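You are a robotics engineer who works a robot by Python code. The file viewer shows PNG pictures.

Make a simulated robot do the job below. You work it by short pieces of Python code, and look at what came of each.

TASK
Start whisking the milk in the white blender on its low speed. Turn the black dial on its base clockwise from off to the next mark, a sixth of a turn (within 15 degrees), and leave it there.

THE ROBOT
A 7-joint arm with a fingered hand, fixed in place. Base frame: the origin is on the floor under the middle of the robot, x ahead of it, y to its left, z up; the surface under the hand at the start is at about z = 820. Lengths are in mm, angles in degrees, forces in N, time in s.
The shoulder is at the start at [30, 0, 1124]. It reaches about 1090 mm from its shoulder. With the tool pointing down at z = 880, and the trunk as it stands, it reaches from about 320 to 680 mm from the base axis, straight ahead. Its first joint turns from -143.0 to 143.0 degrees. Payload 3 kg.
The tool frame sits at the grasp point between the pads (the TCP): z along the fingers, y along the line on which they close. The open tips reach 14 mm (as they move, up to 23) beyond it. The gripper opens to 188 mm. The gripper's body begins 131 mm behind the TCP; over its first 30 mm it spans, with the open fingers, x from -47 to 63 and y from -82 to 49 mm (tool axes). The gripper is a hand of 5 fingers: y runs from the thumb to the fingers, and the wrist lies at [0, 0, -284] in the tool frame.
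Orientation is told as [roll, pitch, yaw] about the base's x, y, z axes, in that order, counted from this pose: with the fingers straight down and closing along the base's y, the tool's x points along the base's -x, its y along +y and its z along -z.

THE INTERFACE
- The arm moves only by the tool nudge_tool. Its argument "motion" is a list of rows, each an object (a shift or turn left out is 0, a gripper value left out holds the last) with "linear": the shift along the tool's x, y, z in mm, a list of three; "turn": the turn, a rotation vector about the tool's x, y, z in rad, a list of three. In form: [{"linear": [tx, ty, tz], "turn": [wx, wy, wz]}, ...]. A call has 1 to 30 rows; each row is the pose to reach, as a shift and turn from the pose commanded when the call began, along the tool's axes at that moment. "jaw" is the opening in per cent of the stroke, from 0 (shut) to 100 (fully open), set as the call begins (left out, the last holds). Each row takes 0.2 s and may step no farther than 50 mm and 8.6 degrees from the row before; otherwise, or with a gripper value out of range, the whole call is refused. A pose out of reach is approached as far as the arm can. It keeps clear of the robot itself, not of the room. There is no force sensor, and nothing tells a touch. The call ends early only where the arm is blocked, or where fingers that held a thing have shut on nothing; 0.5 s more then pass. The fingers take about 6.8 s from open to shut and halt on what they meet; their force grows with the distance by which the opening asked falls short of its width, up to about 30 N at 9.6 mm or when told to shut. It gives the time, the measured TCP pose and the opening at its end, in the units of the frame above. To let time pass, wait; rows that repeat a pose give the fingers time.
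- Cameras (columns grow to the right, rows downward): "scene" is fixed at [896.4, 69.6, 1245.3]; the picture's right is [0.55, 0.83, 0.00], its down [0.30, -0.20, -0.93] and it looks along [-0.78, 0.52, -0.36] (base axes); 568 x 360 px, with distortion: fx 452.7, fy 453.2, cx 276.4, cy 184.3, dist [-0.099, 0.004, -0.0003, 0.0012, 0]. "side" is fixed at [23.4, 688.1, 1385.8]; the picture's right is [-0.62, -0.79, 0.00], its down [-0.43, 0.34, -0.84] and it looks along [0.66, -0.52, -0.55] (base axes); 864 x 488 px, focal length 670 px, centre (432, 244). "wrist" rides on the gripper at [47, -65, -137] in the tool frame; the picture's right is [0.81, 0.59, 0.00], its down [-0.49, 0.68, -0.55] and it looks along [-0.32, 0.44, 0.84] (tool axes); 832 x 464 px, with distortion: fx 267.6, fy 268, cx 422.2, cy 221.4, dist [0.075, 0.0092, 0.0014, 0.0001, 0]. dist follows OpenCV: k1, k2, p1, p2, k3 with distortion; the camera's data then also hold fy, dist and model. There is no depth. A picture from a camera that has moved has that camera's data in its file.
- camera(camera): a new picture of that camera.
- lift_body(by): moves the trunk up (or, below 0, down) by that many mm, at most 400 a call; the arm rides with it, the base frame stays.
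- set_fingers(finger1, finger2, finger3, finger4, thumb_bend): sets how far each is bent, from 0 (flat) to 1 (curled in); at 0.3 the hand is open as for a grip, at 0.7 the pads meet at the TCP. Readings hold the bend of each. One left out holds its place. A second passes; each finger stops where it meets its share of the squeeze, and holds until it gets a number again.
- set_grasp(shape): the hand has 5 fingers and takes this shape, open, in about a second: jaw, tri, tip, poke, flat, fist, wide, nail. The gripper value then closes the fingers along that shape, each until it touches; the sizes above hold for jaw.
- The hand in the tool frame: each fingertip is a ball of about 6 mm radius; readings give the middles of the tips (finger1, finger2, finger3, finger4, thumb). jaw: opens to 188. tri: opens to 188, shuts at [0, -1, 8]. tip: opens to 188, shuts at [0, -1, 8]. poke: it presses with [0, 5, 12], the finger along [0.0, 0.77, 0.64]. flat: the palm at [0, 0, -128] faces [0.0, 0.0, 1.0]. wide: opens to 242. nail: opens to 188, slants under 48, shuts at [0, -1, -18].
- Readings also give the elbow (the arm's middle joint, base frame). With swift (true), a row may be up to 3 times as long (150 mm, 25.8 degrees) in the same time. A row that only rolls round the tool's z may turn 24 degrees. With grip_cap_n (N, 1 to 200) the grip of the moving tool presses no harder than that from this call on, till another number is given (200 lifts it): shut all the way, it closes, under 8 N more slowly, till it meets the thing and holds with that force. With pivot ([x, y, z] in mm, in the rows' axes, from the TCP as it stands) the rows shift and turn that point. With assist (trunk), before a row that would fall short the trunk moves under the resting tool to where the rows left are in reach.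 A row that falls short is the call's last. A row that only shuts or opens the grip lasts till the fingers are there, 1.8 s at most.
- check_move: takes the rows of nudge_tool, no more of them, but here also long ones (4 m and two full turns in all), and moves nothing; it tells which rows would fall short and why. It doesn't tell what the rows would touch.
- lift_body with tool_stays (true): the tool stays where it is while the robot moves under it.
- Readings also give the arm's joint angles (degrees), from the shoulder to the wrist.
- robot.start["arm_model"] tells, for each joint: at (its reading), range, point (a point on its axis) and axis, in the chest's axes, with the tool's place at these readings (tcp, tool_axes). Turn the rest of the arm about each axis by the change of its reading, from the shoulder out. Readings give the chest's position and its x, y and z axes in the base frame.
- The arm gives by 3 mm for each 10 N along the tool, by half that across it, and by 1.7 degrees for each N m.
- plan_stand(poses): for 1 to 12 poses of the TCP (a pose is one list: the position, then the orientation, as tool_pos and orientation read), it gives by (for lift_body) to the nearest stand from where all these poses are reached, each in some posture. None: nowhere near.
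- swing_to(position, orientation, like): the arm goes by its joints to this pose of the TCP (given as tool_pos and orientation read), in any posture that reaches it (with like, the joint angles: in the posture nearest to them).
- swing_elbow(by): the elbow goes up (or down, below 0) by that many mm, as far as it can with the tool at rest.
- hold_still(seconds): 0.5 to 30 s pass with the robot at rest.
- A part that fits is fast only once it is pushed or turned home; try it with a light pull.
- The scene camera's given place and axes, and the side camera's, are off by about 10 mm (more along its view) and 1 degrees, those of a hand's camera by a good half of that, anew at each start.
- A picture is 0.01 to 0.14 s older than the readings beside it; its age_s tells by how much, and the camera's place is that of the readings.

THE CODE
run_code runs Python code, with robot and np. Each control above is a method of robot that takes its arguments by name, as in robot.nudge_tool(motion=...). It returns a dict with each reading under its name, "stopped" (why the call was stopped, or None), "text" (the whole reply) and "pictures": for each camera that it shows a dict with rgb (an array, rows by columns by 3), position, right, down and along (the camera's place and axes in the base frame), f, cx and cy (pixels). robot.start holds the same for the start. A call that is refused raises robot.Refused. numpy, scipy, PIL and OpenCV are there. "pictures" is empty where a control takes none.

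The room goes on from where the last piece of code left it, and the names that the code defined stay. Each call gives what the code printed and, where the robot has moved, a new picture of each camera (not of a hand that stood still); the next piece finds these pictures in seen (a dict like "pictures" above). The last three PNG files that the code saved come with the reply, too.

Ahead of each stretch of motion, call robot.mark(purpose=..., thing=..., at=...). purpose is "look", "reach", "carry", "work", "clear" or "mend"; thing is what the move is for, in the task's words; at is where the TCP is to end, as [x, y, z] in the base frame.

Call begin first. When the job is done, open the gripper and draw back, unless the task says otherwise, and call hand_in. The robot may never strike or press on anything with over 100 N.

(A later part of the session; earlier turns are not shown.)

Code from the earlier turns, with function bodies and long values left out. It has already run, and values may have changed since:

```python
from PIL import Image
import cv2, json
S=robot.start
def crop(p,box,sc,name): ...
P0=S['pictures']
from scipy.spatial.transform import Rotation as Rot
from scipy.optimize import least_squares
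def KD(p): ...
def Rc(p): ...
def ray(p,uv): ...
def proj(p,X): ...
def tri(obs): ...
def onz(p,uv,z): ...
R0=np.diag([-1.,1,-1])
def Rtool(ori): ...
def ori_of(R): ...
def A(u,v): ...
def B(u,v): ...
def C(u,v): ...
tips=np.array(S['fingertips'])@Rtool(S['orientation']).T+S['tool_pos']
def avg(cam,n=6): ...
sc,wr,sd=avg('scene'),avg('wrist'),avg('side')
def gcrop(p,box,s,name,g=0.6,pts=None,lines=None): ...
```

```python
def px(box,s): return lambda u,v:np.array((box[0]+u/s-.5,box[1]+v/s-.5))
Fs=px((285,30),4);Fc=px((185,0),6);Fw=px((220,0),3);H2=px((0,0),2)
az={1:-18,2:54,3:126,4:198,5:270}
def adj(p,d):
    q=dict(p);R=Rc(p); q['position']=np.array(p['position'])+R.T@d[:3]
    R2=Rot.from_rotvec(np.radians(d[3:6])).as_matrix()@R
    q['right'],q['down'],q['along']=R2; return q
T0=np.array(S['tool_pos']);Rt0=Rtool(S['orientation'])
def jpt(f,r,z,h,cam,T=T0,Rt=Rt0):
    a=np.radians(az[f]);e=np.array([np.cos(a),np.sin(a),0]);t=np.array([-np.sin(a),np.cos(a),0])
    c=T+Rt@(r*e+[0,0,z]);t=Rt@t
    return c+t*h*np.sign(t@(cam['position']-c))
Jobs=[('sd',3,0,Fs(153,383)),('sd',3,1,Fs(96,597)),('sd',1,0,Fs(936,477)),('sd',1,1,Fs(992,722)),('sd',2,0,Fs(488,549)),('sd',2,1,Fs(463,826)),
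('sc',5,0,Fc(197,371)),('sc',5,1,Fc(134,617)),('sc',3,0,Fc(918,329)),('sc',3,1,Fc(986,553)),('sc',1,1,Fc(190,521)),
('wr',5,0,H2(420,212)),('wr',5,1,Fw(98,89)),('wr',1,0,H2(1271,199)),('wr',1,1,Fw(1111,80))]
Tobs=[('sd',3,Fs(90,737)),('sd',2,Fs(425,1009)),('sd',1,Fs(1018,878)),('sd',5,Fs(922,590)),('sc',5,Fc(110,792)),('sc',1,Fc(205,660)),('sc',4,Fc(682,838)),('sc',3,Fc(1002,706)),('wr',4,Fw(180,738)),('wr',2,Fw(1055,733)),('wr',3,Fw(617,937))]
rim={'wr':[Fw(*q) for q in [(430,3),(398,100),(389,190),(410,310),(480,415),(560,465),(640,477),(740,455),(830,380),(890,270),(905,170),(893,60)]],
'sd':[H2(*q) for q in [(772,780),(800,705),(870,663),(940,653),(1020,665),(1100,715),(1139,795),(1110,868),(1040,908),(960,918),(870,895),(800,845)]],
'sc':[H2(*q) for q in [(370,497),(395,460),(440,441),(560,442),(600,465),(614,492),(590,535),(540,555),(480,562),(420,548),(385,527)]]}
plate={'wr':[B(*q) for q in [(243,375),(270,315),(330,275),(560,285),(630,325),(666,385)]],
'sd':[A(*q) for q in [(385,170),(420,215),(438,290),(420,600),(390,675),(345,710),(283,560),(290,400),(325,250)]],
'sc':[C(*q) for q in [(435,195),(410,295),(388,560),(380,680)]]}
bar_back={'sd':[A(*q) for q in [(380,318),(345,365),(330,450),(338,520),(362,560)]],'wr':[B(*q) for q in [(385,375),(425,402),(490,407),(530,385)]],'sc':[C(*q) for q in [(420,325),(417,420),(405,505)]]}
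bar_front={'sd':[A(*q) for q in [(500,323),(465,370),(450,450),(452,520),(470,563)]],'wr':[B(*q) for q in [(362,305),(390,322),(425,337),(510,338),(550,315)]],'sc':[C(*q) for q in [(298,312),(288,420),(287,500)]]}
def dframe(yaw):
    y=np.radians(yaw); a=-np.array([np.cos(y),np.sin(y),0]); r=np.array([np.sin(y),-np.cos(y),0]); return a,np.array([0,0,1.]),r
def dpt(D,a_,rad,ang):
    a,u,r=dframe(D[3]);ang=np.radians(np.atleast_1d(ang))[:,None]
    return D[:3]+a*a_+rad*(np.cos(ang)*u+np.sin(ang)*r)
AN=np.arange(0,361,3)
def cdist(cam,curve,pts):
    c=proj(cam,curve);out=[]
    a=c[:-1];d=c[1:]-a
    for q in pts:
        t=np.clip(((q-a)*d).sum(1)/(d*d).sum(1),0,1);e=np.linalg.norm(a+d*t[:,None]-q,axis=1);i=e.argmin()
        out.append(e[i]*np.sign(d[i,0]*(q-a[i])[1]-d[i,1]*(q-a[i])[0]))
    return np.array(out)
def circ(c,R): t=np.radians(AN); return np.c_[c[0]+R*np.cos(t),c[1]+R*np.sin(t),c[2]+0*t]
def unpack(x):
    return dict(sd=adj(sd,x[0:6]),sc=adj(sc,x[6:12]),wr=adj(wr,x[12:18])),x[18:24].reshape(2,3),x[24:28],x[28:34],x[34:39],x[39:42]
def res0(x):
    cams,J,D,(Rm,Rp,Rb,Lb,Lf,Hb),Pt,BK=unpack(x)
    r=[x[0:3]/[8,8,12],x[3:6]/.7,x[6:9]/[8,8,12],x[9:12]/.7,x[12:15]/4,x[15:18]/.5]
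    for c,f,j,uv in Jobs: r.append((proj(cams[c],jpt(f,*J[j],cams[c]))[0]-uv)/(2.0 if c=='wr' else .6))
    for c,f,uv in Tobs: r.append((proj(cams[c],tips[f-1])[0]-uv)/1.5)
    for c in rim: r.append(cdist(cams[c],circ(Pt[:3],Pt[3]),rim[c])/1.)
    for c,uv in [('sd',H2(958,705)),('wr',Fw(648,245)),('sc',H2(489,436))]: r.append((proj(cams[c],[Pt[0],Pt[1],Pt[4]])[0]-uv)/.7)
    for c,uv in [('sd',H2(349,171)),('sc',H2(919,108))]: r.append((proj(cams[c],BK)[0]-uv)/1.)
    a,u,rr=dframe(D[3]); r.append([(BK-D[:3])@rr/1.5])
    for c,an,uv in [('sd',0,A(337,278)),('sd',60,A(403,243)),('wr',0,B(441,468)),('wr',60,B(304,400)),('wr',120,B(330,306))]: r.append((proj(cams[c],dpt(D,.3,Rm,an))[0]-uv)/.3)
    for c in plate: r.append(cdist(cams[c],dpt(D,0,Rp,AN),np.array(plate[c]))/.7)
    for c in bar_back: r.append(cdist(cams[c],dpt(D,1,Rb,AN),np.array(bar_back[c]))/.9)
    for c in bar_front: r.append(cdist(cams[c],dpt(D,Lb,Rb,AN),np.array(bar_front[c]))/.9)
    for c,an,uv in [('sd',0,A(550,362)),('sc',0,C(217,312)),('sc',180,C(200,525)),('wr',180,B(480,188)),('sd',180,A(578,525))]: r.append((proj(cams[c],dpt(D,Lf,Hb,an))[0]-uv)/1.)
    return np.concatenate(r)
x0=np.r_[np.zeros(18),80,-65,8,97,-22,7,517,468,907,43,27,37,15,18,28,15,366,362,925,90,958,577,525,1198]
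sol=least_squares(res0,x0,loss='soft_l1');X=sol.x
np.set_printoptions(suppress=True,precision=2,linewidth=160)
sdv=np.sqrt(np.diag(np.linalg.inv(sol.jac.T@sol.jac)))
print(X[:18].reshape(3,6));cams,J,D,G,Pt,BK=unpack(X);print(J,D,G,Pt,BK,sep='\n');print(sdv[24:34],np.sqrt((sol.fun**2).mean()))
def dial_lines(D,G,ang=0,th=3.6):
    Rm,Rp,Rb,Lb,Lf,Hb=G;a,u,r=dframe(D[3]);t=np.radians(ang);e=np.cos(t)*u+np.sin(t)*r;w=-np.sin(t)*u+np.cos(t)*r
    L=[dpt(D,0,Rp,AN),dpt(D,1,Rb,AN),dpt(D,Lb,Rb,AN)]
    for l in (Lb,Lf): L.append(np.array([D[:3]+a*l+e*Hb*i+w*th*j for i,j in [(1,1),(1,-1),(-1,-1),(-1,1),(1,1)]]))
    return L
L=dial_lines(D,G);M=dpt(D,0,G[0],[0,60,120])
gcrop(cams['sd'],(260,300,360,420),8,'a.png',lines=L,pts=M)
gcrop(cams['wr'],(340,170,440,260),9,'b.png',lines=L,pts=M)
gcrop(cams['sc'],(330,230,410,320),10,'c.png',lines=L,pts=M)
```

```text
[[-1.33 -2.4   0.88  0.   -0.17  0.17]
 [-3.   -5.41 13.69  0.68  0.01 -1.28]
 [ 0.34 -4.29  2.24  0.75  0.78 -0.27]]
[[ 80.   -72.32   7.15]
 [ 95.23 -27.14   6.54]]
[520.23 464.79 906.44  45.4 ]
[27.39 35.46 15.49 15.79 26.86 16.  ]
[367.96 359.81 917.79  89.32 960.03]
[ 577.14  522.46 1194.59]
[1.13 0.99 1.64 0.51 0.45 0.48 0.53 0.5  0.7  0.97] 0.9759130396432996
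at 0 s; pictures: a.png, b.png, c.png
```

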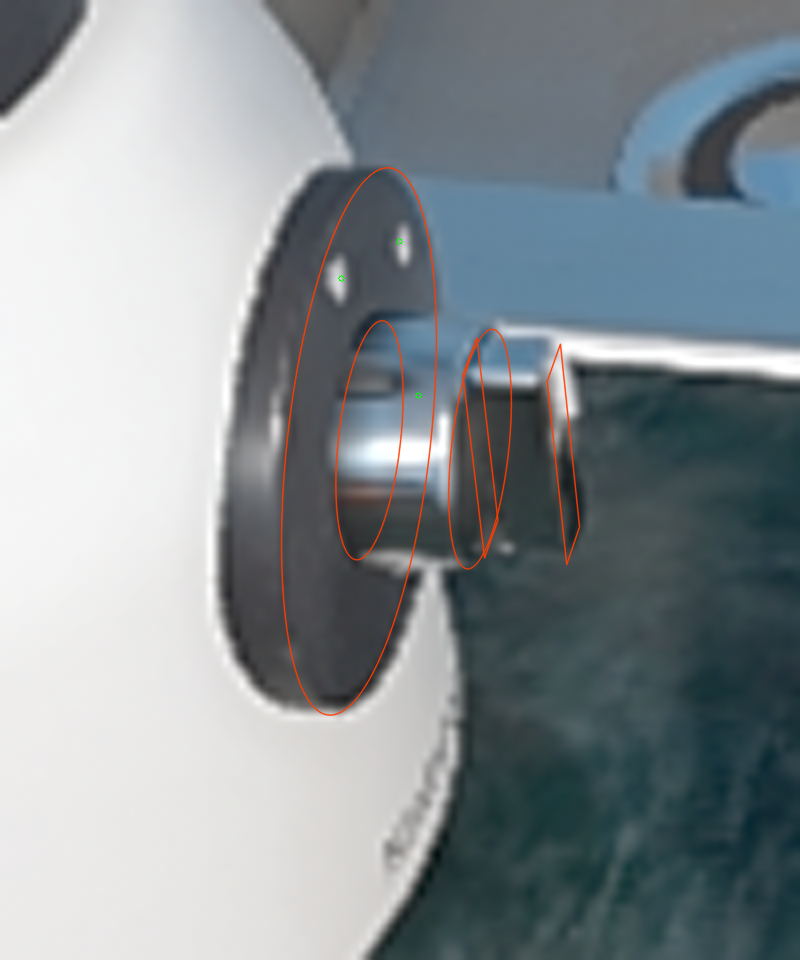

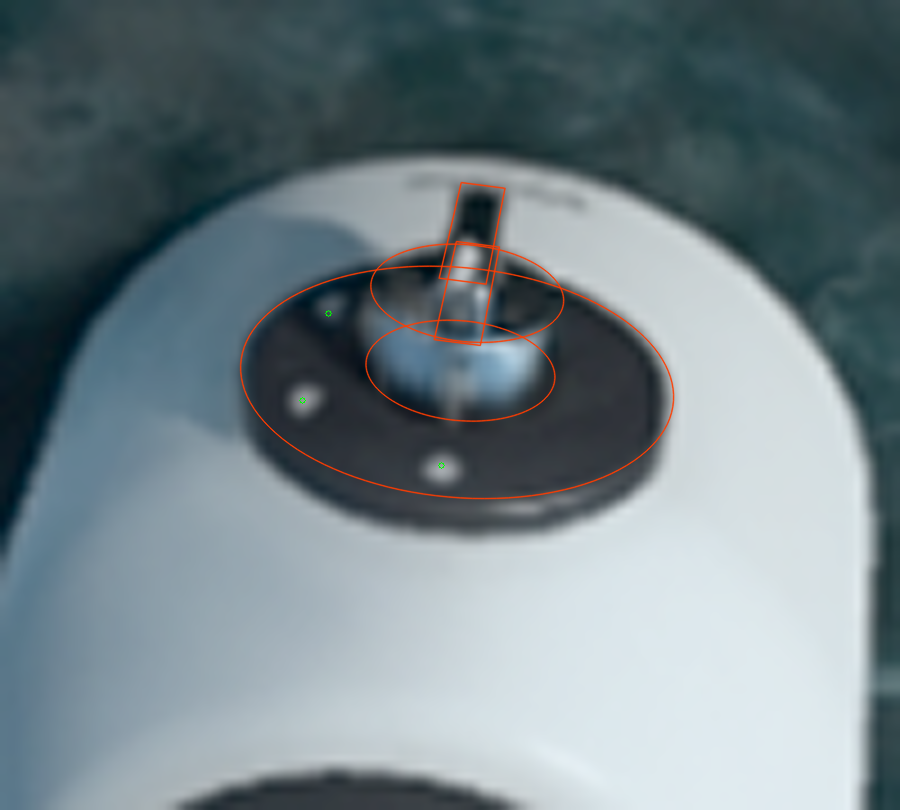

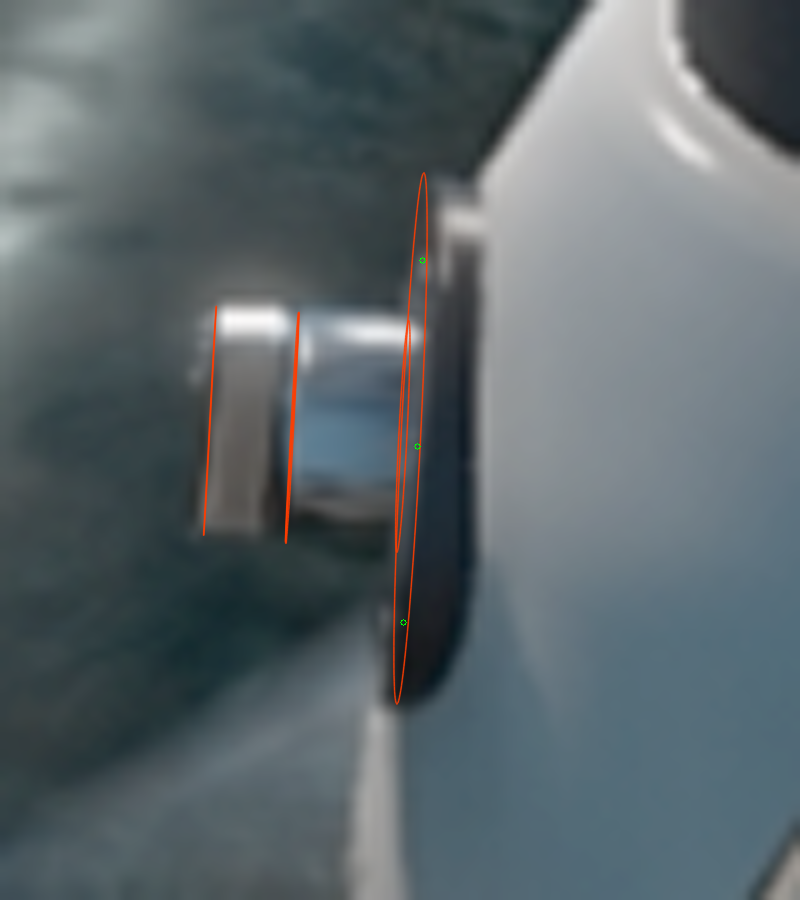

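```python
aD,uD,rD=dframe(D[3]);BD=np.array([aD,uD,rD])
def todial(X): return (np.atleast_2d(X)-D[:3])@BD.T
print('pot',todial(Pt[:3]),'blender',todial(BK))
# blender profile from side silhouettes (right edge)
def prof(cam,uv):
    o,d=ray(cam,uv);t=((BK-o)[:2]@d[:2])/(d[:2]@d[:2]);p=o+d*t;return round(p[2]),round(np.linalg.norm((p-BK)[:2]))
print([prof(cams['sd'],H2(*q)) for q in [(536,190),(530,240),(538,350),(545,450),(545,500),(540,555),(575,595),(603,635),(635,780),(165,225),(200,320),(250,430),(295,530),(328,600),(298,700)]])
# tap: spout end along the ray in side view
for uv in [(720,230),(690,100),(560,12)]:
    o,d=ray(cams['sd'],H2(*uv))
    print([ (todial(o+d*t)[0].round(),proj(cams['sc'],o+d*t)[0].round()) for t in (800,850,900,950,1000)])
for uv in [(1005,345),(995,690),(640,688),(545,320)]: print('sink',todial(onz(cams['sd'],H2(*uv),822)))
def hand_R(th,ph,top_az=126):
    th,ph=np.radians([th,ph]);n=np.cos(ph)*uD+np.sin(ph)*rD
    z=-(np.cos(th)*aD+np.sin(th)*n);e=-np.sin(th)*aD+np.cos(th)*n
    R=np.c_[e,np.cross(z,e),z]
    return R@Rot.from_euler('z',-top_az,degrees=True).as_matrix()
etool=np.array([np.cos(np.radians(126)),np.sin(np.radians(126)),0])
gp=etool*6.8+[0,0,13]
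def hand_pose(th,ph,a_=11,back=0):
    R=hand_R(th,ph);return D[:3]+aD*a_-R@gp-R[:,2]*back,R
def rows_for(T,R,poses): return [dict(linear=(R.T@(p-T)).tolist(),turn=Rot.from_matrix(R.T@Q).as_rotvec().tolist()) for p,Q in poses]
for ph0 in (-30,-15,0):
    ps=[hand_pose(70,ph0,11,60)]+[hand_pose(70,ph0+k) for k in range(0,71,10)]
    print(ph0,ps[1][0],ori_of(ps[1][1]),robot.check_move(motion=rows_for(T0,Rt0,ps))['text'])
```

```text
pot [[181.66  11.35 -34.72]] blender [[-81.02 288.16   0.03]]
[(1180, 74), (1158, 68), (1104, 65), (1050, 61), (1022, 58), (989, 51), (962, 66), (934, 77), (827, 84), (1185, 72), (1143, 70), (1088, 63), (1032, 56), (989, 51), (938, 76)]
[(array([ 25., 181., 215.]), array([354., 223.])), (array([ 15., 162., 260.]), array([365., 277.])), (array([  4., 144., 305.]), array([380., 344.])), (array([ -6., 125., 350.]), array([397., 427.])), (array([-16., 106., 396.]), array([417., 530.]))]
[(array([  7., 250., 236.]), array([384., 145.])), (array([ -4., 236., 282.]), array([405., 193.])), (array([-16., 221., 329.]), array([433., 257.])), (array([-27., 207., 375.]), array([470., 346.])), (array([-38., 193., 422.]), array([520., 471.]))]
[(array([-61., 298., 229.]), array([498.,  73.])), (array([-77., 287., 275.]), array([546., 108.])), (array([-92., 275., 321.]), array([612., 156.])), (array([-108.,  264.,  368.]), array([700., 226.])), (array([-123.,  252.,  414.]), array([808., 324.]))]
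sink [[197.42 -84.44 613.87]]
sink [[201.94 -84.44 134.53]]
sink [[-20.09 -84.44 110.89]]
sink [[-241.38  -84.44  614.76]]
-30 [501.37 452.71 915.  ] [ -3.81 -35.35  -1.97] every row is in reach
fingertips at the last pose, as now bent (base frame): [[411.0, 441.0, 924.0], [482.0, 519.0, 977.0], [590.0, 503.0, 934.0], [586.0, 416.0, 855.0], [475.0, 378.0, 849.0]]
-15 [503.07 451.04 915.99] [  7.23 -23.8   -7.46] every row is in reach
fingertips at the last pose, as now bent (base frame): [[415.0, 437.0, 939.0], [496.0, 504.0, 991.0], [595.0, 499.0, 927.0], [574.0, 428.0, 835.0], [463.0, 389.0, 843.0]]
0 [504.9  449.24 916.33] [ 16.41 -11.6  -10.28] would fall short: row 9 (row 9: joint 2 at its end (1 is at the shoulder); short by 2.0 mm and 9.0 degrees; the last pose is in reach with the trunk moved by -100.0 mm; with assist the robot looks for a place from which the rows are in reach)
fingertips at the last pose, as now bent (base frame): [[423.0, 429.0, 952.0], [513.0, 487.0, 1000.0], [598.0, 495.0, 918.0], [560.0, 442.0, 821.0], [452.0, 401.0, 842.0]]
at 0 s; pictures: scene, wrist, side
```

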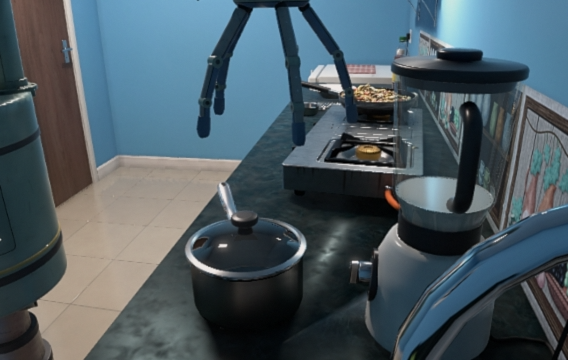

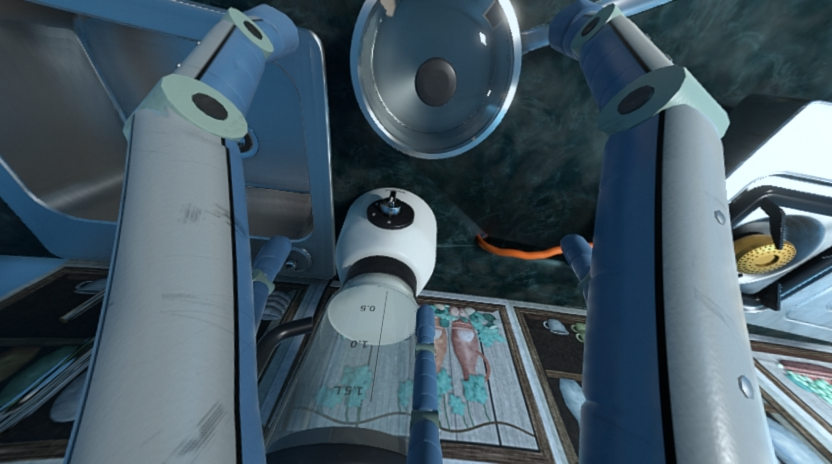

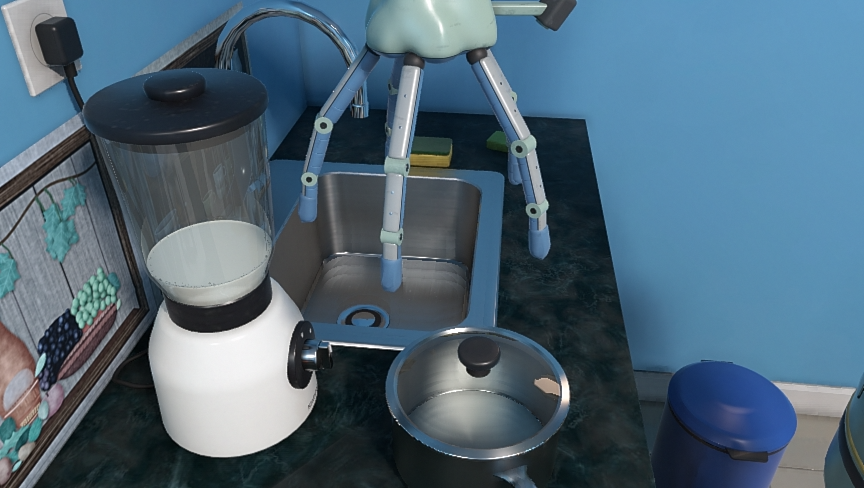

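```python
TOP=198
etool=np.array([np.cos(np.radians(TOP)),np.sin(np.radians(TOP)),0]);gp=etool*6.8+[0,0,13]
def hand_pose(th,ph,a_=11,back=0):
    R=hand_R(th,ph,TOP);return D[:3]+aD*a_-R@gp-R[:,2]*back,R
ps=[hand_pose(71,-12,11,60)]+[hand_pose(71,-12+k) for k in range(0,71,10)]
c=robot.check_move(motion=rows_for(T0,Rt0,ps))['text'];print(c)
if c.startswith('every'):
    robot.mark(purpose='reach',thing='black dial',at=ps[1][0].round().tolist())
    r=robot.set_fingers(finger1=.62,finger2=.62,finger3=.57,finger4=1.0,thumb_bend=.57);print(r['text'])
```

```text
every row is in reach
fingertips at the last pose, as now bent (base frame): [[462.0, 391.0, 843.0], [417.0, 434.0, 943.0], [500.0, 501.0, 994.0], [595.0, 499.0, 924.0], [572.0, 431.0, 832.0]]
time: 1.3
tool_pos: [404.0, 390.7, 1115.1]
orientation: [-0.1, 0.0, 0.0]
finger_gap: 40.4
shape: fingers
bend: [0.58, 0.59, 0.52, 0.63, 0.56]
fingertips: [[30.2, -10.8, 11.4], [18.6, 26.1, 11.0], [-26.8, 38.5, 11.0], [-20.5, -7.2, 9.7], [-0.2, -56.5, 13.1]]
joint angles: [-37.0, 15.4, -6.7, 12.5, 9.3, 27.8, -44.4]
elbow: [266.8, 253.1, 1502.5]
trunk travel left (down, up): [-233.0, 257.0]
chest position: [0.3, 0.2, 1209.4]
chest axes: [[1.0, 0.0, 0.0], [0.0, 1.0, 0.0], [0.0, 0.0, 1.0]]
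at 1 s; pictures: scene, wrist, side
```

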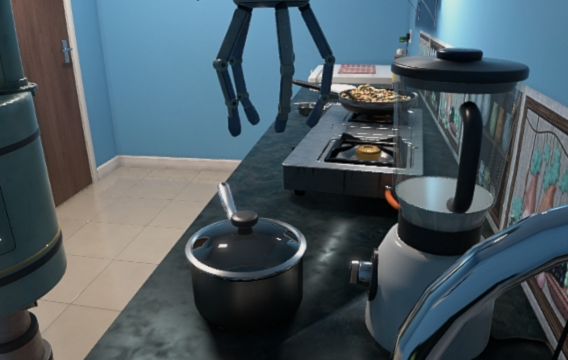

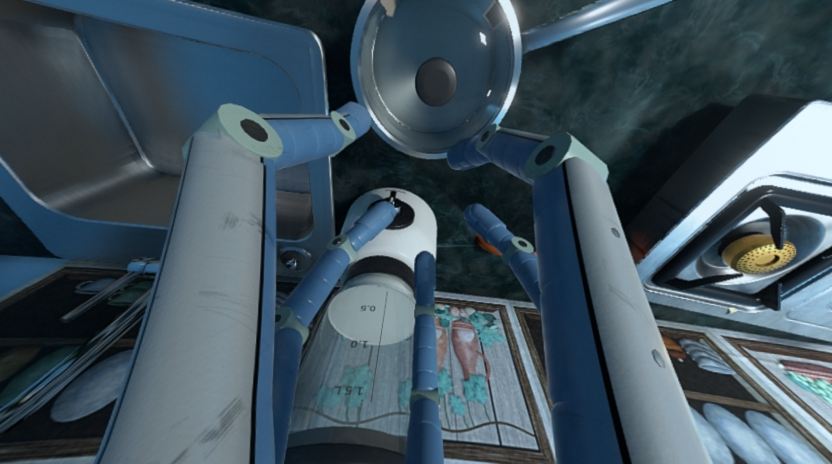

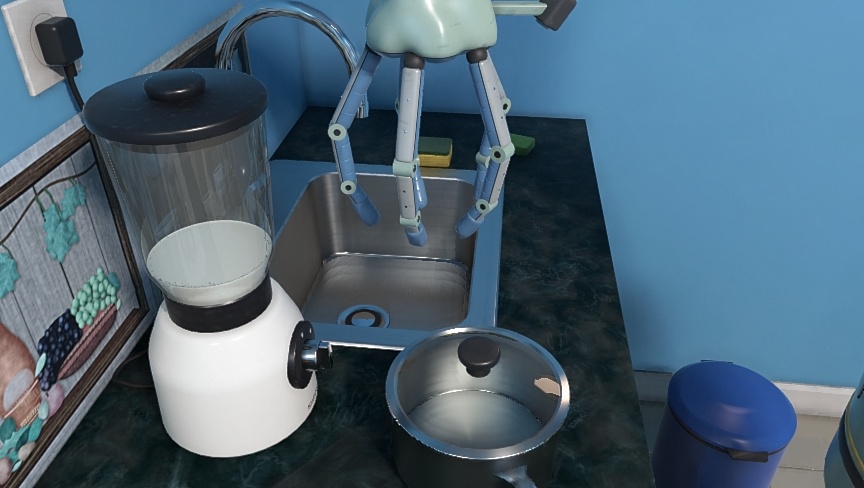

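```python
r=robot.camera(camera='side');print(r['text']);print(r.keys())
gcrop(r['pictures']['side'],(285,30,565,300),4,'a.png',g=.8)
```

```text
taken
dict_keys(['stopped', 'text', 'taken', 'pictures'])
at 1 s; pictures: a.png
```

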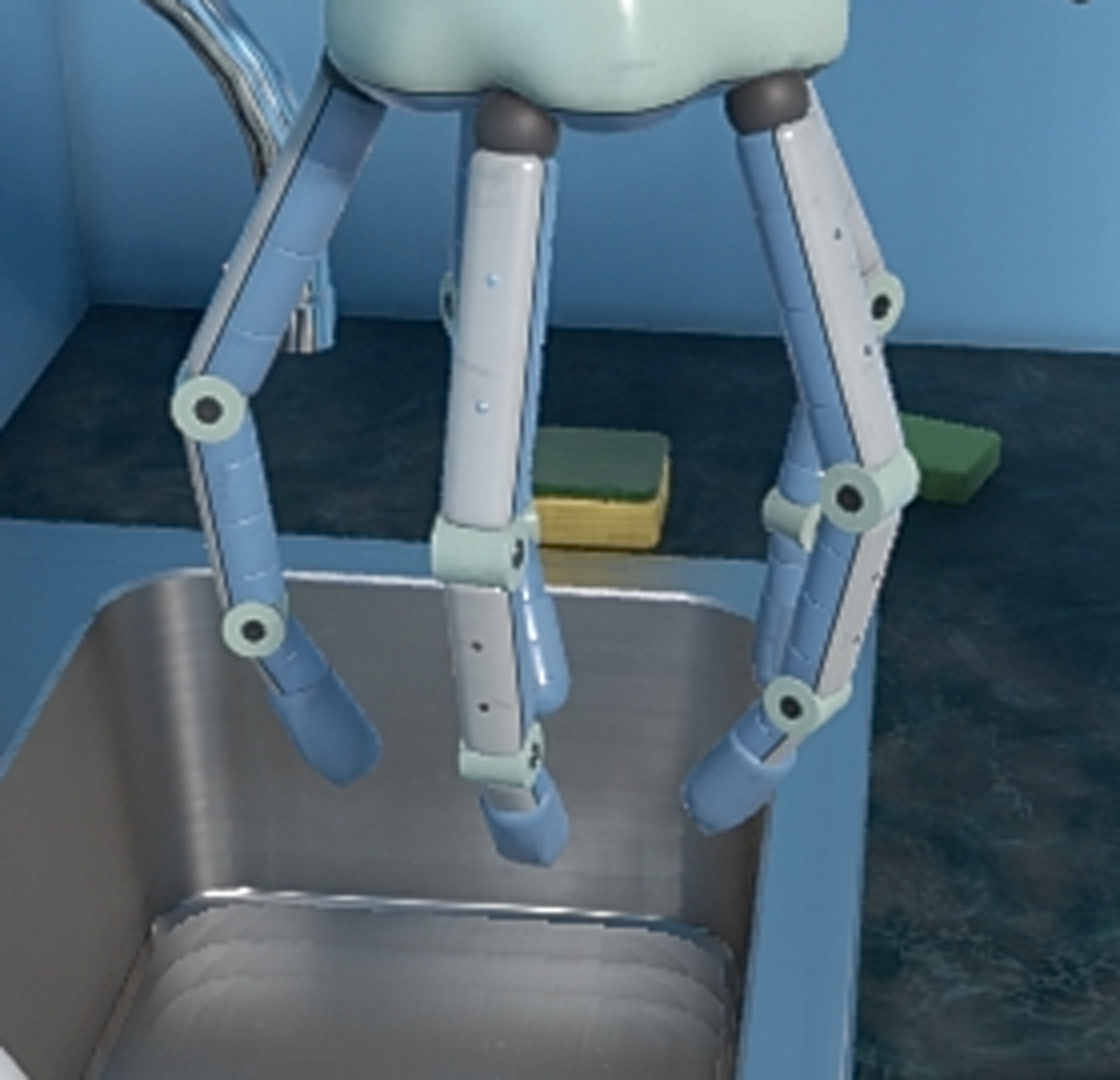

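```python
from scipy.spatial.transform import Slerp
cmd=[T0.copy(),Rt0.copy()]
LOG=[]
def go(poses,**kw):
    global cmd,last
    r=robot.nudge_tool(motion=rows_for(cmd[0],cmd[1],poses),**kw)
    cmd=[poses[-1][0].copy(),poses[-1][1].copy()];last=r;LOG.append(r)
    print(r['text']);Rm=Rtool(r['orientation'])
    print('err (a,u,r)',BD@(np.array(r['tool_pos'])-cmd[0]),np.degrees(BD@Rot.from_matrix(Rm@cmd[1].T).as_rotvec()))
    print('tips (a,u,r)\n',todial(np.array(r['fingertips'])@Rm.T+r['tool_pos']))
    return r
def interp(p0,p1,n):
    sl=Slerp([0,1],Rot.from_matrix([p0[1],p1[1]]));t=np.arange(1,n+1)/n;s=np.clip(.3*t+.7*(3*t**2-2*t**3),0,1)
    return [(p0[0]+(p1[0]-p0[0])*k,sl(k).as_matrix()) for k in s]
pre=hand_pose(72,-12,11,80)
print(np.degrees(Rot.from_matrix(pre[1]@Rt0.T).magnitude()))
path=interp(cmd,pre,15)
c=robot.check_move(motion=rows_for(*cmd,path))['text'];print(c)
if c.startswith('every'):
    robot.mark(purpose='reach',thing='black dial',at=pre[0].round().tolist())
    r=go(path)
```

```text
68.37815811001168
every row is in reach
fingertips at the last pose, as now bent (base frame): [[477.0, 415.0, 976.0], [450.0, 441.0, 968.0], [457.0, 487.0, 975.0], [493.0, 462.0, 988.0], [528.0, 423.0, 995.0]]
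time: 4.8
tool_pos: [475.7, 446.1, 990.4]
orientation: [-17.2, -12.9, 67.2]
finger_gap: 24.2
shape: fingers
bend: [0.62, 0.62, 0.56, 1.0, 0.56]
fingertips: [[22.7, -8.5, 8.2], [15.5, 19.8, 8.0], [-23.2, 31.9, 7.1], [37.4, 11.6, -68.0], [0.0, -39.4, 6.9]]
joint angles: [-35.9, 18.2, -14.3, 16.5, 0.3, 13.8, -93.6]
elbow: [254.6, 302.4, 1411.6]
joints allow a turn about the tool's z of: [260.0, -80.0]
trunk travel left (down, up): [-233.0, 257.0]
chest position: [0.4, 0.1, 1209.4]
chest axes: [[1.0, 0.0, -0.0001], [0.0, 1.0, 0.0001], [0.0001, -0.0001, 1.0]]
err (a,u,r) [-1.63 -0.5  -0.63] [-0.16 -0.05 -0.06]
tips (a,u,r)
 [[ 60.1   73.71  -1.02]
 [ 61.95  67.35 -29.46]
 [ 30.75  73.34 -54.67]
 [102.76 135.59 -28.9 ]
 [ 30.89  88.89  18.68]]
at 5 s; pictures: scene, wrist, side
```

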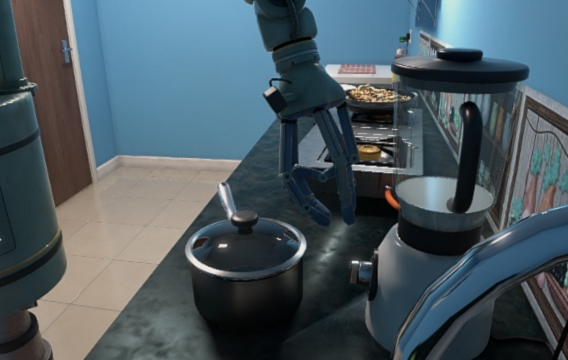

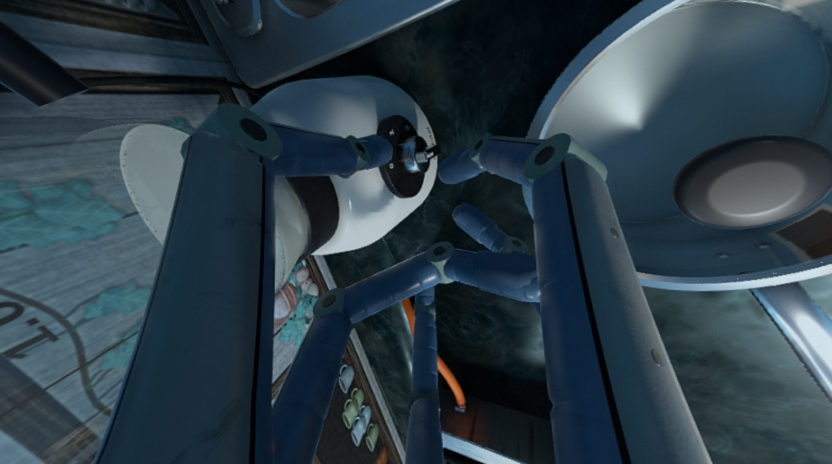

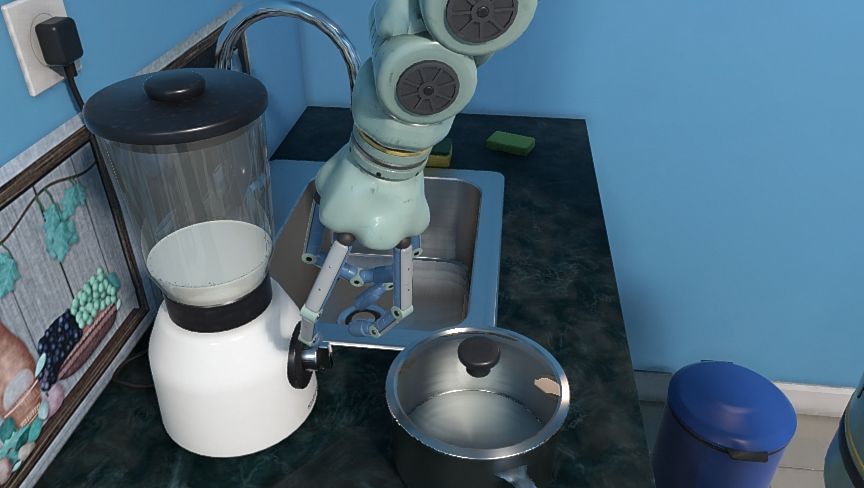

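```python
R1=last;P1={'sc':avg('scene',4),'wr':avg('wrist',8),'sd':avg('side',4)}
T1=np.array(R1['tool_pos']);Rt1=Rtool(R1['orientation']);tips1=np.array(R1['fingertips'])@Rt1.T+T1
def cal(P,x): return dict(sd=adj(P['sd'],x[0:6]),sc=adj(P['sc'],x[6:12]),wr=adj(P['wr'],x[12:18]))
c1=cal(P1,X);pts=np.r_[M,tips1]
gcrop(c1['wr'],(350,100,490,230),8,'a.png',g=.5,lines=L,pts=pts)
gcrop(c1['wr'],(370,105,450,205),11,'b.png',g=.5)
gcrop(c1['sc'],(270,160,400,310),7,'c.png',g=.55,lines=L,pts=pts)
```

```text
scene 0.6035102310903389
wrist 3.26775642284059
side 0.6028370991813943
at 5 s; pictures: a.png, b.png, c.png
```

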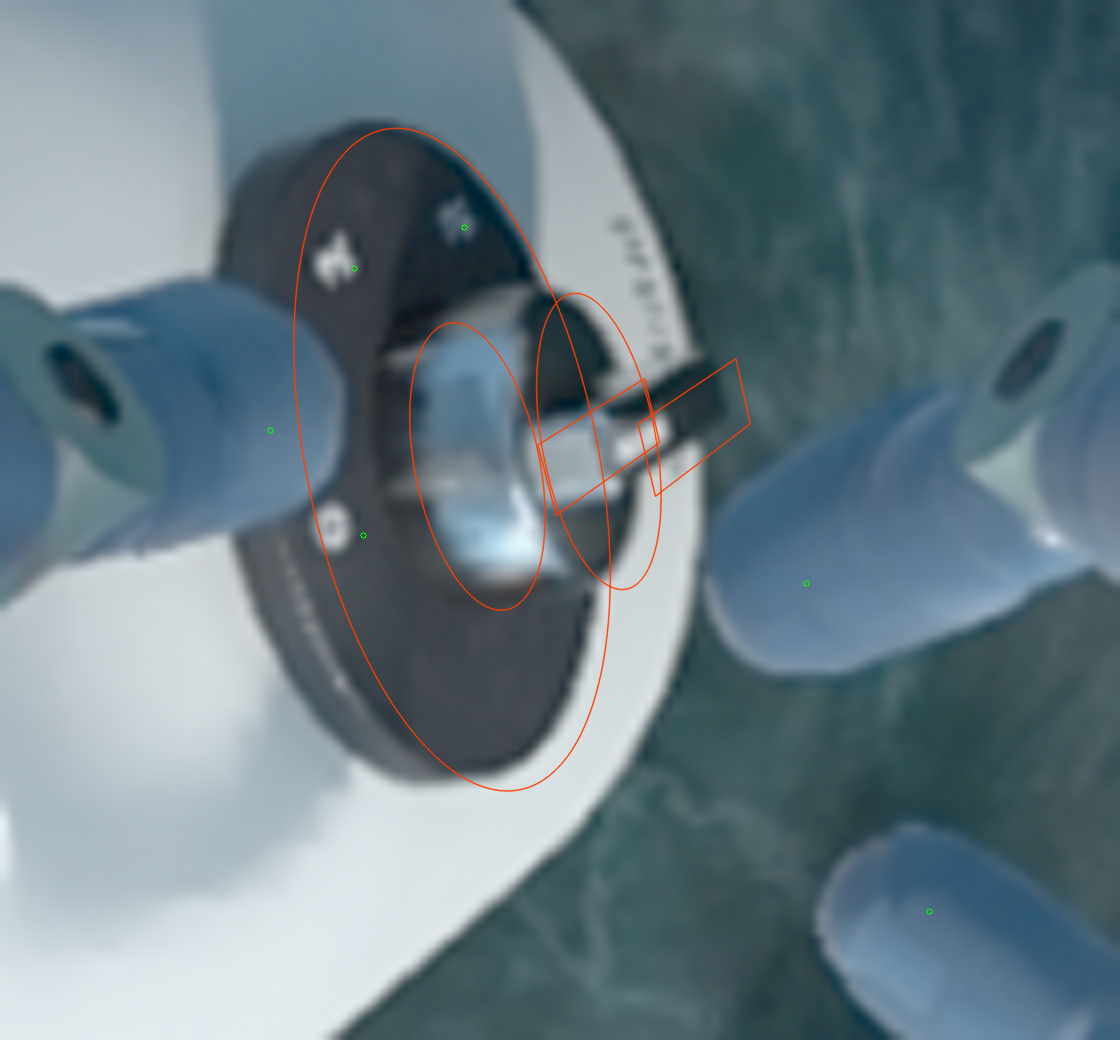

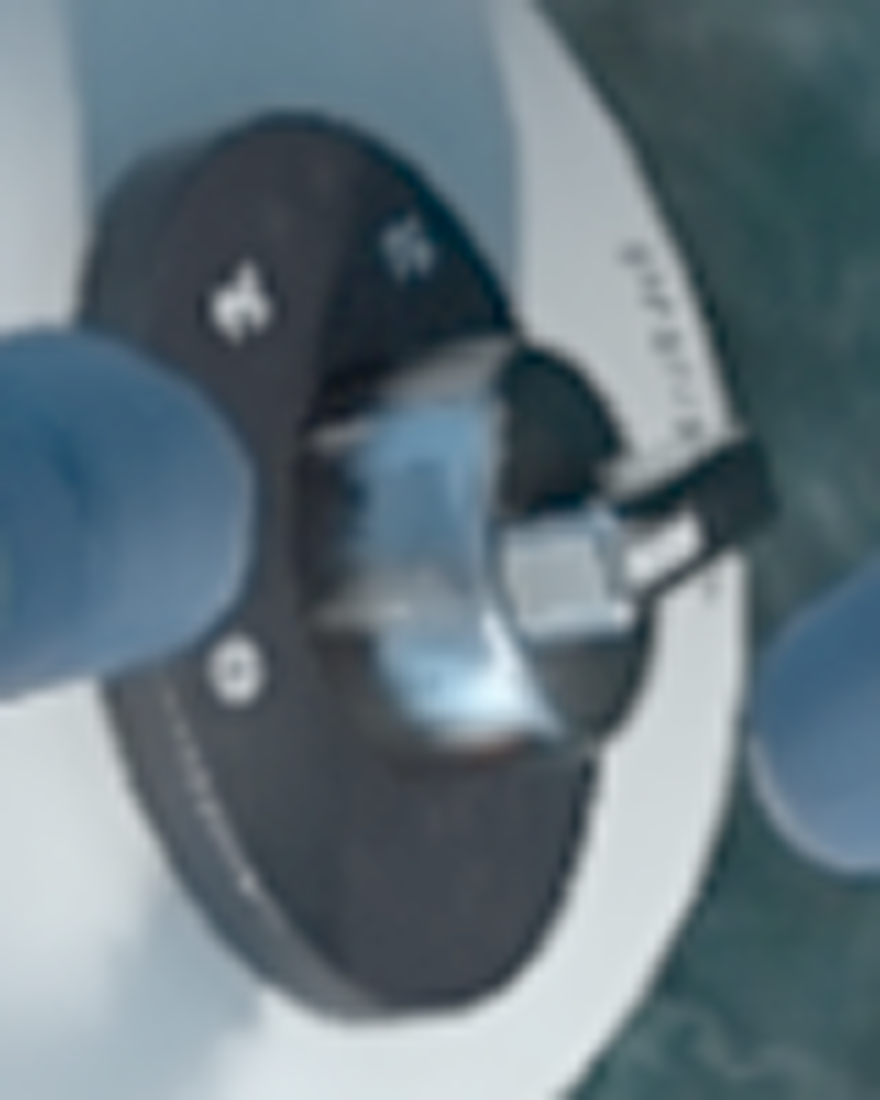

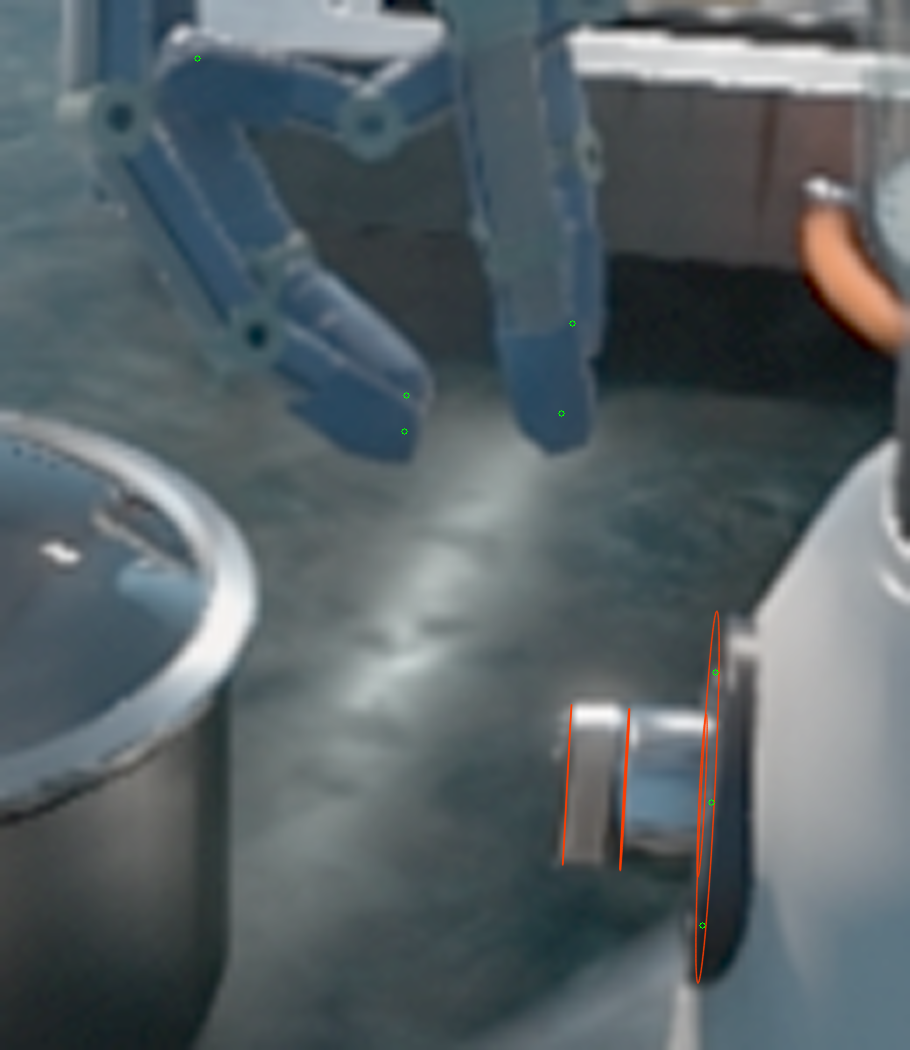

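```python
W1=px((370,105),11);W1a=px((350,100),8);C1=px((270,160),7)
plate1=np.array([W1(*q) for q in [(290,110),(370,135),(450,215),(510,320),(600,780),(580,860),(545,945),(490,1000),(420,1015),(330,980),(260,880),(185,700),(155,320),(175,205),(225,135)]])
front1=np.array([W1(*q) for q in [(525,340),(575,370),(620,440),(655,620),(645,700),(610,745),(560,742),(520,680),(495,600),(485,500),(492,400)]])
def res1(x):
    _,J,D,(Rm,Rp,Rb,Lb,Lf,Hb),Pt,BK=unpack(x);c=cal(P1,x);r=[res0(x)]
    for an,uv in [(0,W1(237,670)),(60,W1(240,303)),(120,W1(408,248))]: r.append((proj(c['wr'],dpt(D,.3,Rm,an))[0]-uv)/.4)
    r.append(cdist(c['wr'],dpt(D,0,Rp,AN),plate1)/.7); r.append(cdist(c['wr'],dpt(D,Lb,Rb,AN),front1)/.7)
    for an,uv in [(0,W1(622,562)),(180,W1(766,477))]: r.append((proj(c['wr'],dpt(D,Lf,Hb,an))[0]-uv)/.7)
    for cc,f,uv,s in [('sc',5,C1(555,418),.8),('sc',1,C1(388,428),1.2),('sc',2,C1(398,388),1.2),('wr',1,W1a(800,582),1.5),('wr',2,W1a(895,905),2),('wr',5,W1a(240,410),2.5)]: r.append((proj(c[cc],tips1[f-1])[0]-uv)/s)
    return np.concatenate(r)
sol=least_squares(res1,X,loss='soft_l1');X=sol.x
sdv=np.sqrt(np.diag(np.linalg.inv(sol.jac.T@sol.jac)))
print(X[:18].reshape(3,6));print('shift',todial(X[24:27]));cams,J,D,G,Pt,BK=unpack(X);print(J,D,G,Pt,BK,sep='\n');print(sdv[24:34],np.sqrt((sol.fun**2).mean()),sol.fun[-48:])
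aD,uD,rD=dframe(D[3]);BD=np.array([aD,uD,rD])
L=dial_lines(D,G,th=4);M=dpt(D,0,G[0],[0,60,120]);c1=cal(P1,X);pts=np.r_[M,tips1]
gcrop(c1['wr'],(350,100,490,230),8,'a.png',g=.5,lines=L,pts=pts)
gcrop(c1['sd'],(270,230,430,400),6,'b.png',g=.7,lines=L,pts=pts)
gcrop(c1['sc'],(270,160,400,310),7,'c.png',g=.55,lines=L,pts=pts)
```

```text
[[ 2.39 -1.65 -0.23 -0.1   0.28 -0.02]
 [-3.55 -6.91 10.63  0.84 -0.15 -0.92]
 [ 1.16 -5.06  1.63  1.18  0.95  0.  ]]
shift [[-2.72  0.4   0.36]]
[[ 80.39 -72.88   7.54]
 [ 95.5  -27.47   6.69]]
[522.4  466.48 906.83  45.31]
[27.42 35.69 15.53 15.59 26.61 15.99]
[369.62 360.66 917.23  89.62 959.54]
[ 577.89  523.15 1196.52]
[0.48 0.51 1.3  0.38 0.31 0.34 0.29 0.31 0.48 0.81] 1.0127249333352093 [ 2.49  0.32 -0.38  0.25 -3.4  -0.17  0.27 -0.02 -0.36 -0.47 -1.34 -0.25  0.4   1.25  0.72 -1.49 -0.82 -0.63  0.39 -0.72 -0.23 -0.22  0.91  0.29  0.05 -0.12
 -0.03 -1.49 -0.91 -0.33  0.52  0.56  0.91  1.19  0.11 -0.21 -0.6  -0.59  0.84  0.34 -0.15  0.83  0.23 -0.14  1.87  0.15  1.38  0.81]
at 5 s; pictures: a.png, b.png, c.png
```

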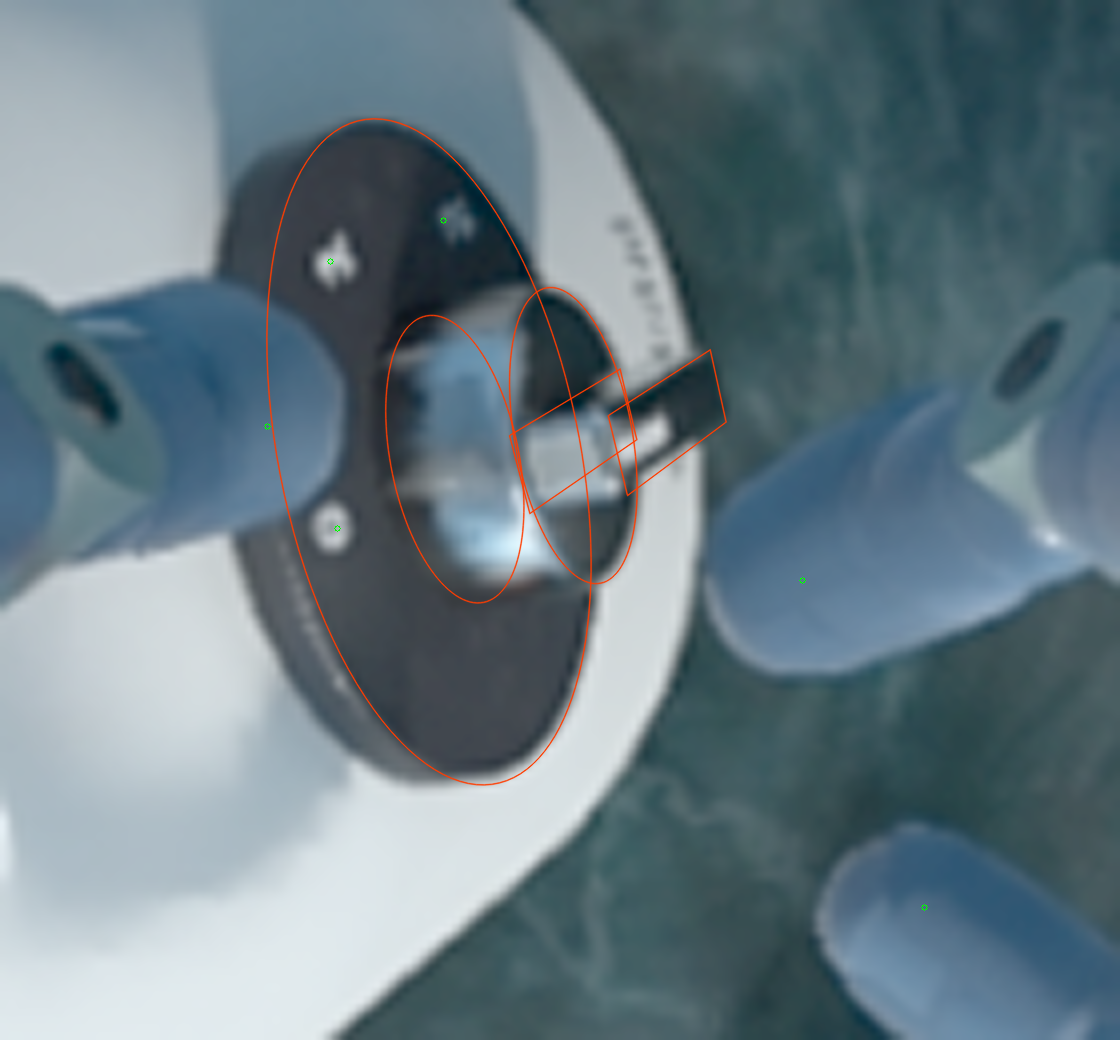

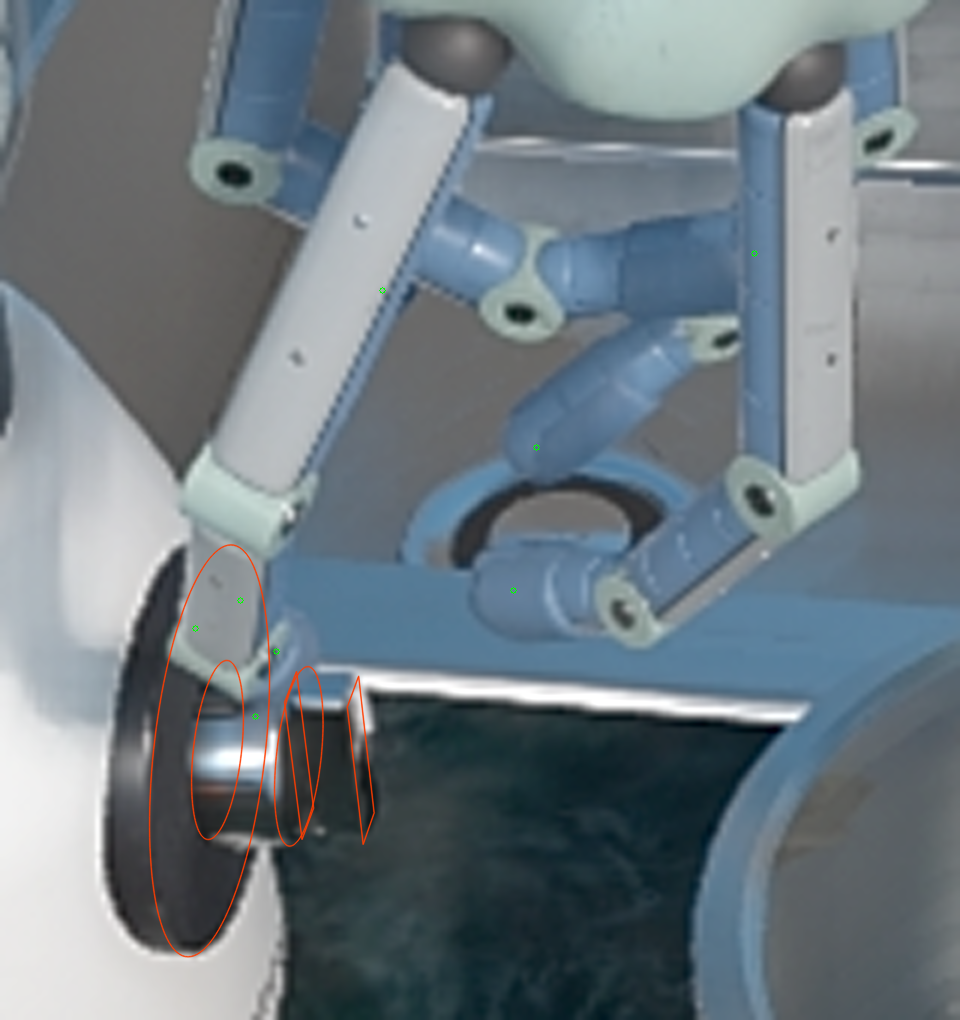

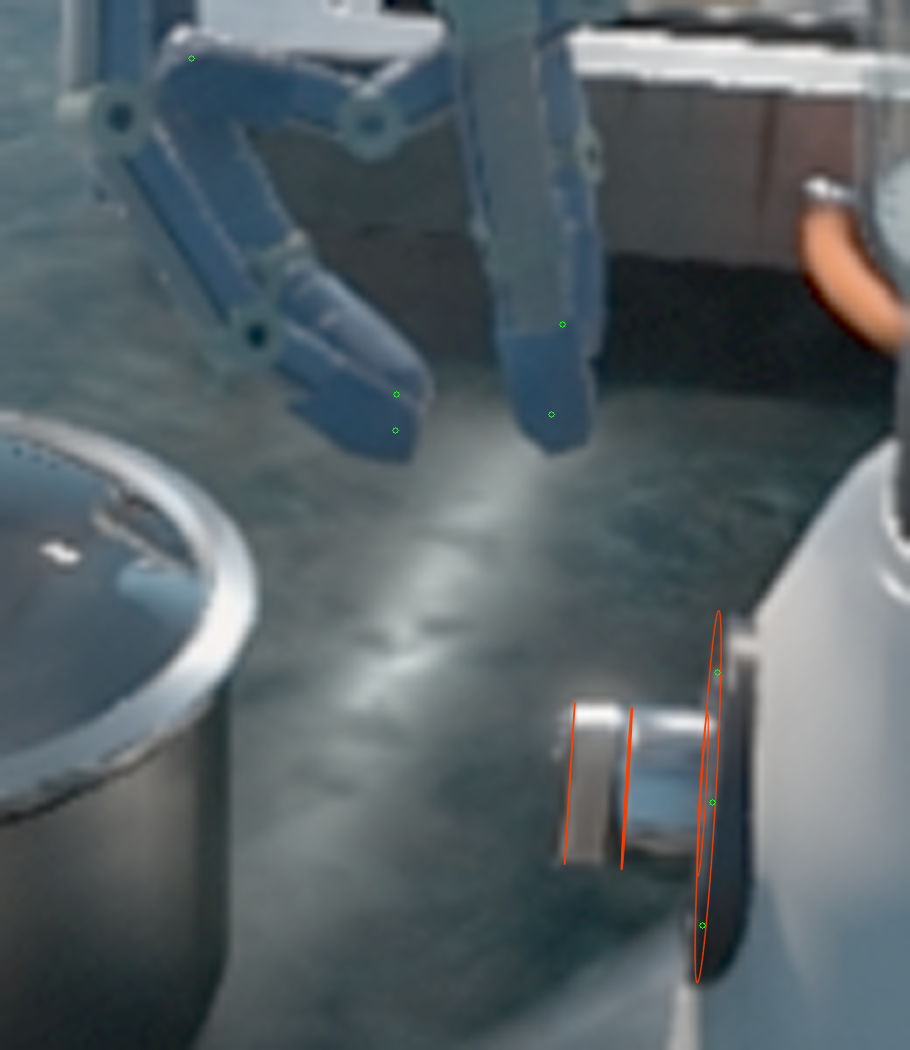

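```python
S1=px((270,230),6)
def totool(Xw,T=T1,R=Rt1): return (Xw-T)@R
def rz(Xw,f):
    q=totool(Xw);a=np.radians(az[f]);return np.array([q[0]*np.cos(a)+q[1]*np.sin(a),q[2],-q[0]*np.sin(a)+q[1]*np.cos(a)])
def onplane(cam,uv,f,h=7):
    a=np.radians(az[f]);t=Rt1@np.array([-np.sin(a),np.cos(a),0]);o,d=ray(cam,uv);s=np.sign(t@(o-T1));return rz(o+d*((s*h-(o-T1)@t)/(d@t)),f)
print('f1',onplane(c1['sc'],C1(119,118),1),onplane(c1['sc'],C1(256,335),1))
print('f2',onplane(c1['sd'],S1(760,497),2),onplane(c1['sd'],S1(624,612),2))
print('f4',onplane(c1['sd'],S1(234,174),4),onplane(c1['sd'],S1(519,313),4))
print('th',onplane(c1['wr'],(253,129),5),onplane(c1['wr'],W1a(82,383),5))
def chain(f,pts):
    a=np.radians(az[f]);P=np.array([[r*np.cos(a),r*np.sin(a),z] for r,z in pts]);return np.concatenate([np.linspace(P[i],P[i+1],15) for i in range(len(P)-1)])
j2=onplane(c1['sc'],C1(119,118),1)[:2];j3=onplane(c1['sc'],C1(256,335),1)[:2]
FP=np.concatenate([chain(f,[(37,-128),j2,j3,(24.5,8)]) for f in (1,2,3,5)]+[chain(4,[(37,-128),onplane(c1['sd'],S1(234,174),4)[:2],onplane(c1['sd'],S1(519,313),4)[:2],(-39,-68)])])
body=np.concatenate([circ([0,0,z],50) for z in (-128,-150,-180,-230,-284,-330)])
gp=etool*6.8+[0,0,8]
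def clear(p):
    W=FP@p[1].T+p[0];Bw=body@p[1].T+p[0]
    hd=np.linalg.norm((W-Pt[:3])[:,:2],axis=1)
    pot=np.hypot(np.maximum(hd-90,0),np.maximum(W[:,2]-np.interp(hd,[0,20,21,90],[966,966,942,922]),0)).min()-7.5
    jr=lambda Q:(np.linalg.norm((Q-BK)[:,:2],axis=1)-np.interp(Q[:,2],[820,935,990,1030,1160,1165,1200,1201],[84,78,52,59,70,75,75,0])).min()
    return round(pot),round(jr(W)-7.5),round(jr(Bw))
for th in (72,74,76):
    print(th,[clear(hand_pose(th,ph,11.5)) for ph in (-20,-12,0,15,30,48)])
```

```text
f1 [ 63.66 -65.3   -7.  ] [ 49.45 -19.67  -7.  ]
f2 [ 63.2  -66.93   7.  ] [ 49.46 -21.83   7.  ]
f4 [ 37.27 -62.18  -7.  ] [ -8.38 -49.27  -7.  ]
th [ 75.23 -70.49   7.  ] [ 53.49 -30.11   7.  ]
72 [(8, 5, 40), (11, 6, 34), (15, 6, 31), (19, 6, 36), (22, 5, 50), (26, 4, 74)]
74 [(10, 5, 35), (13, 6, 29), (16, 6, 26), (20, 6, 31), (24, 5, 45), (27, 4, 70)]
76 [(12, 5, 30), (15, 6, 24), (18, 6, 21), (22, 6, 27), (25, 5, 41), (29, 4, 67)]
at 5 s; pictures: none, as the robot has not moved
```

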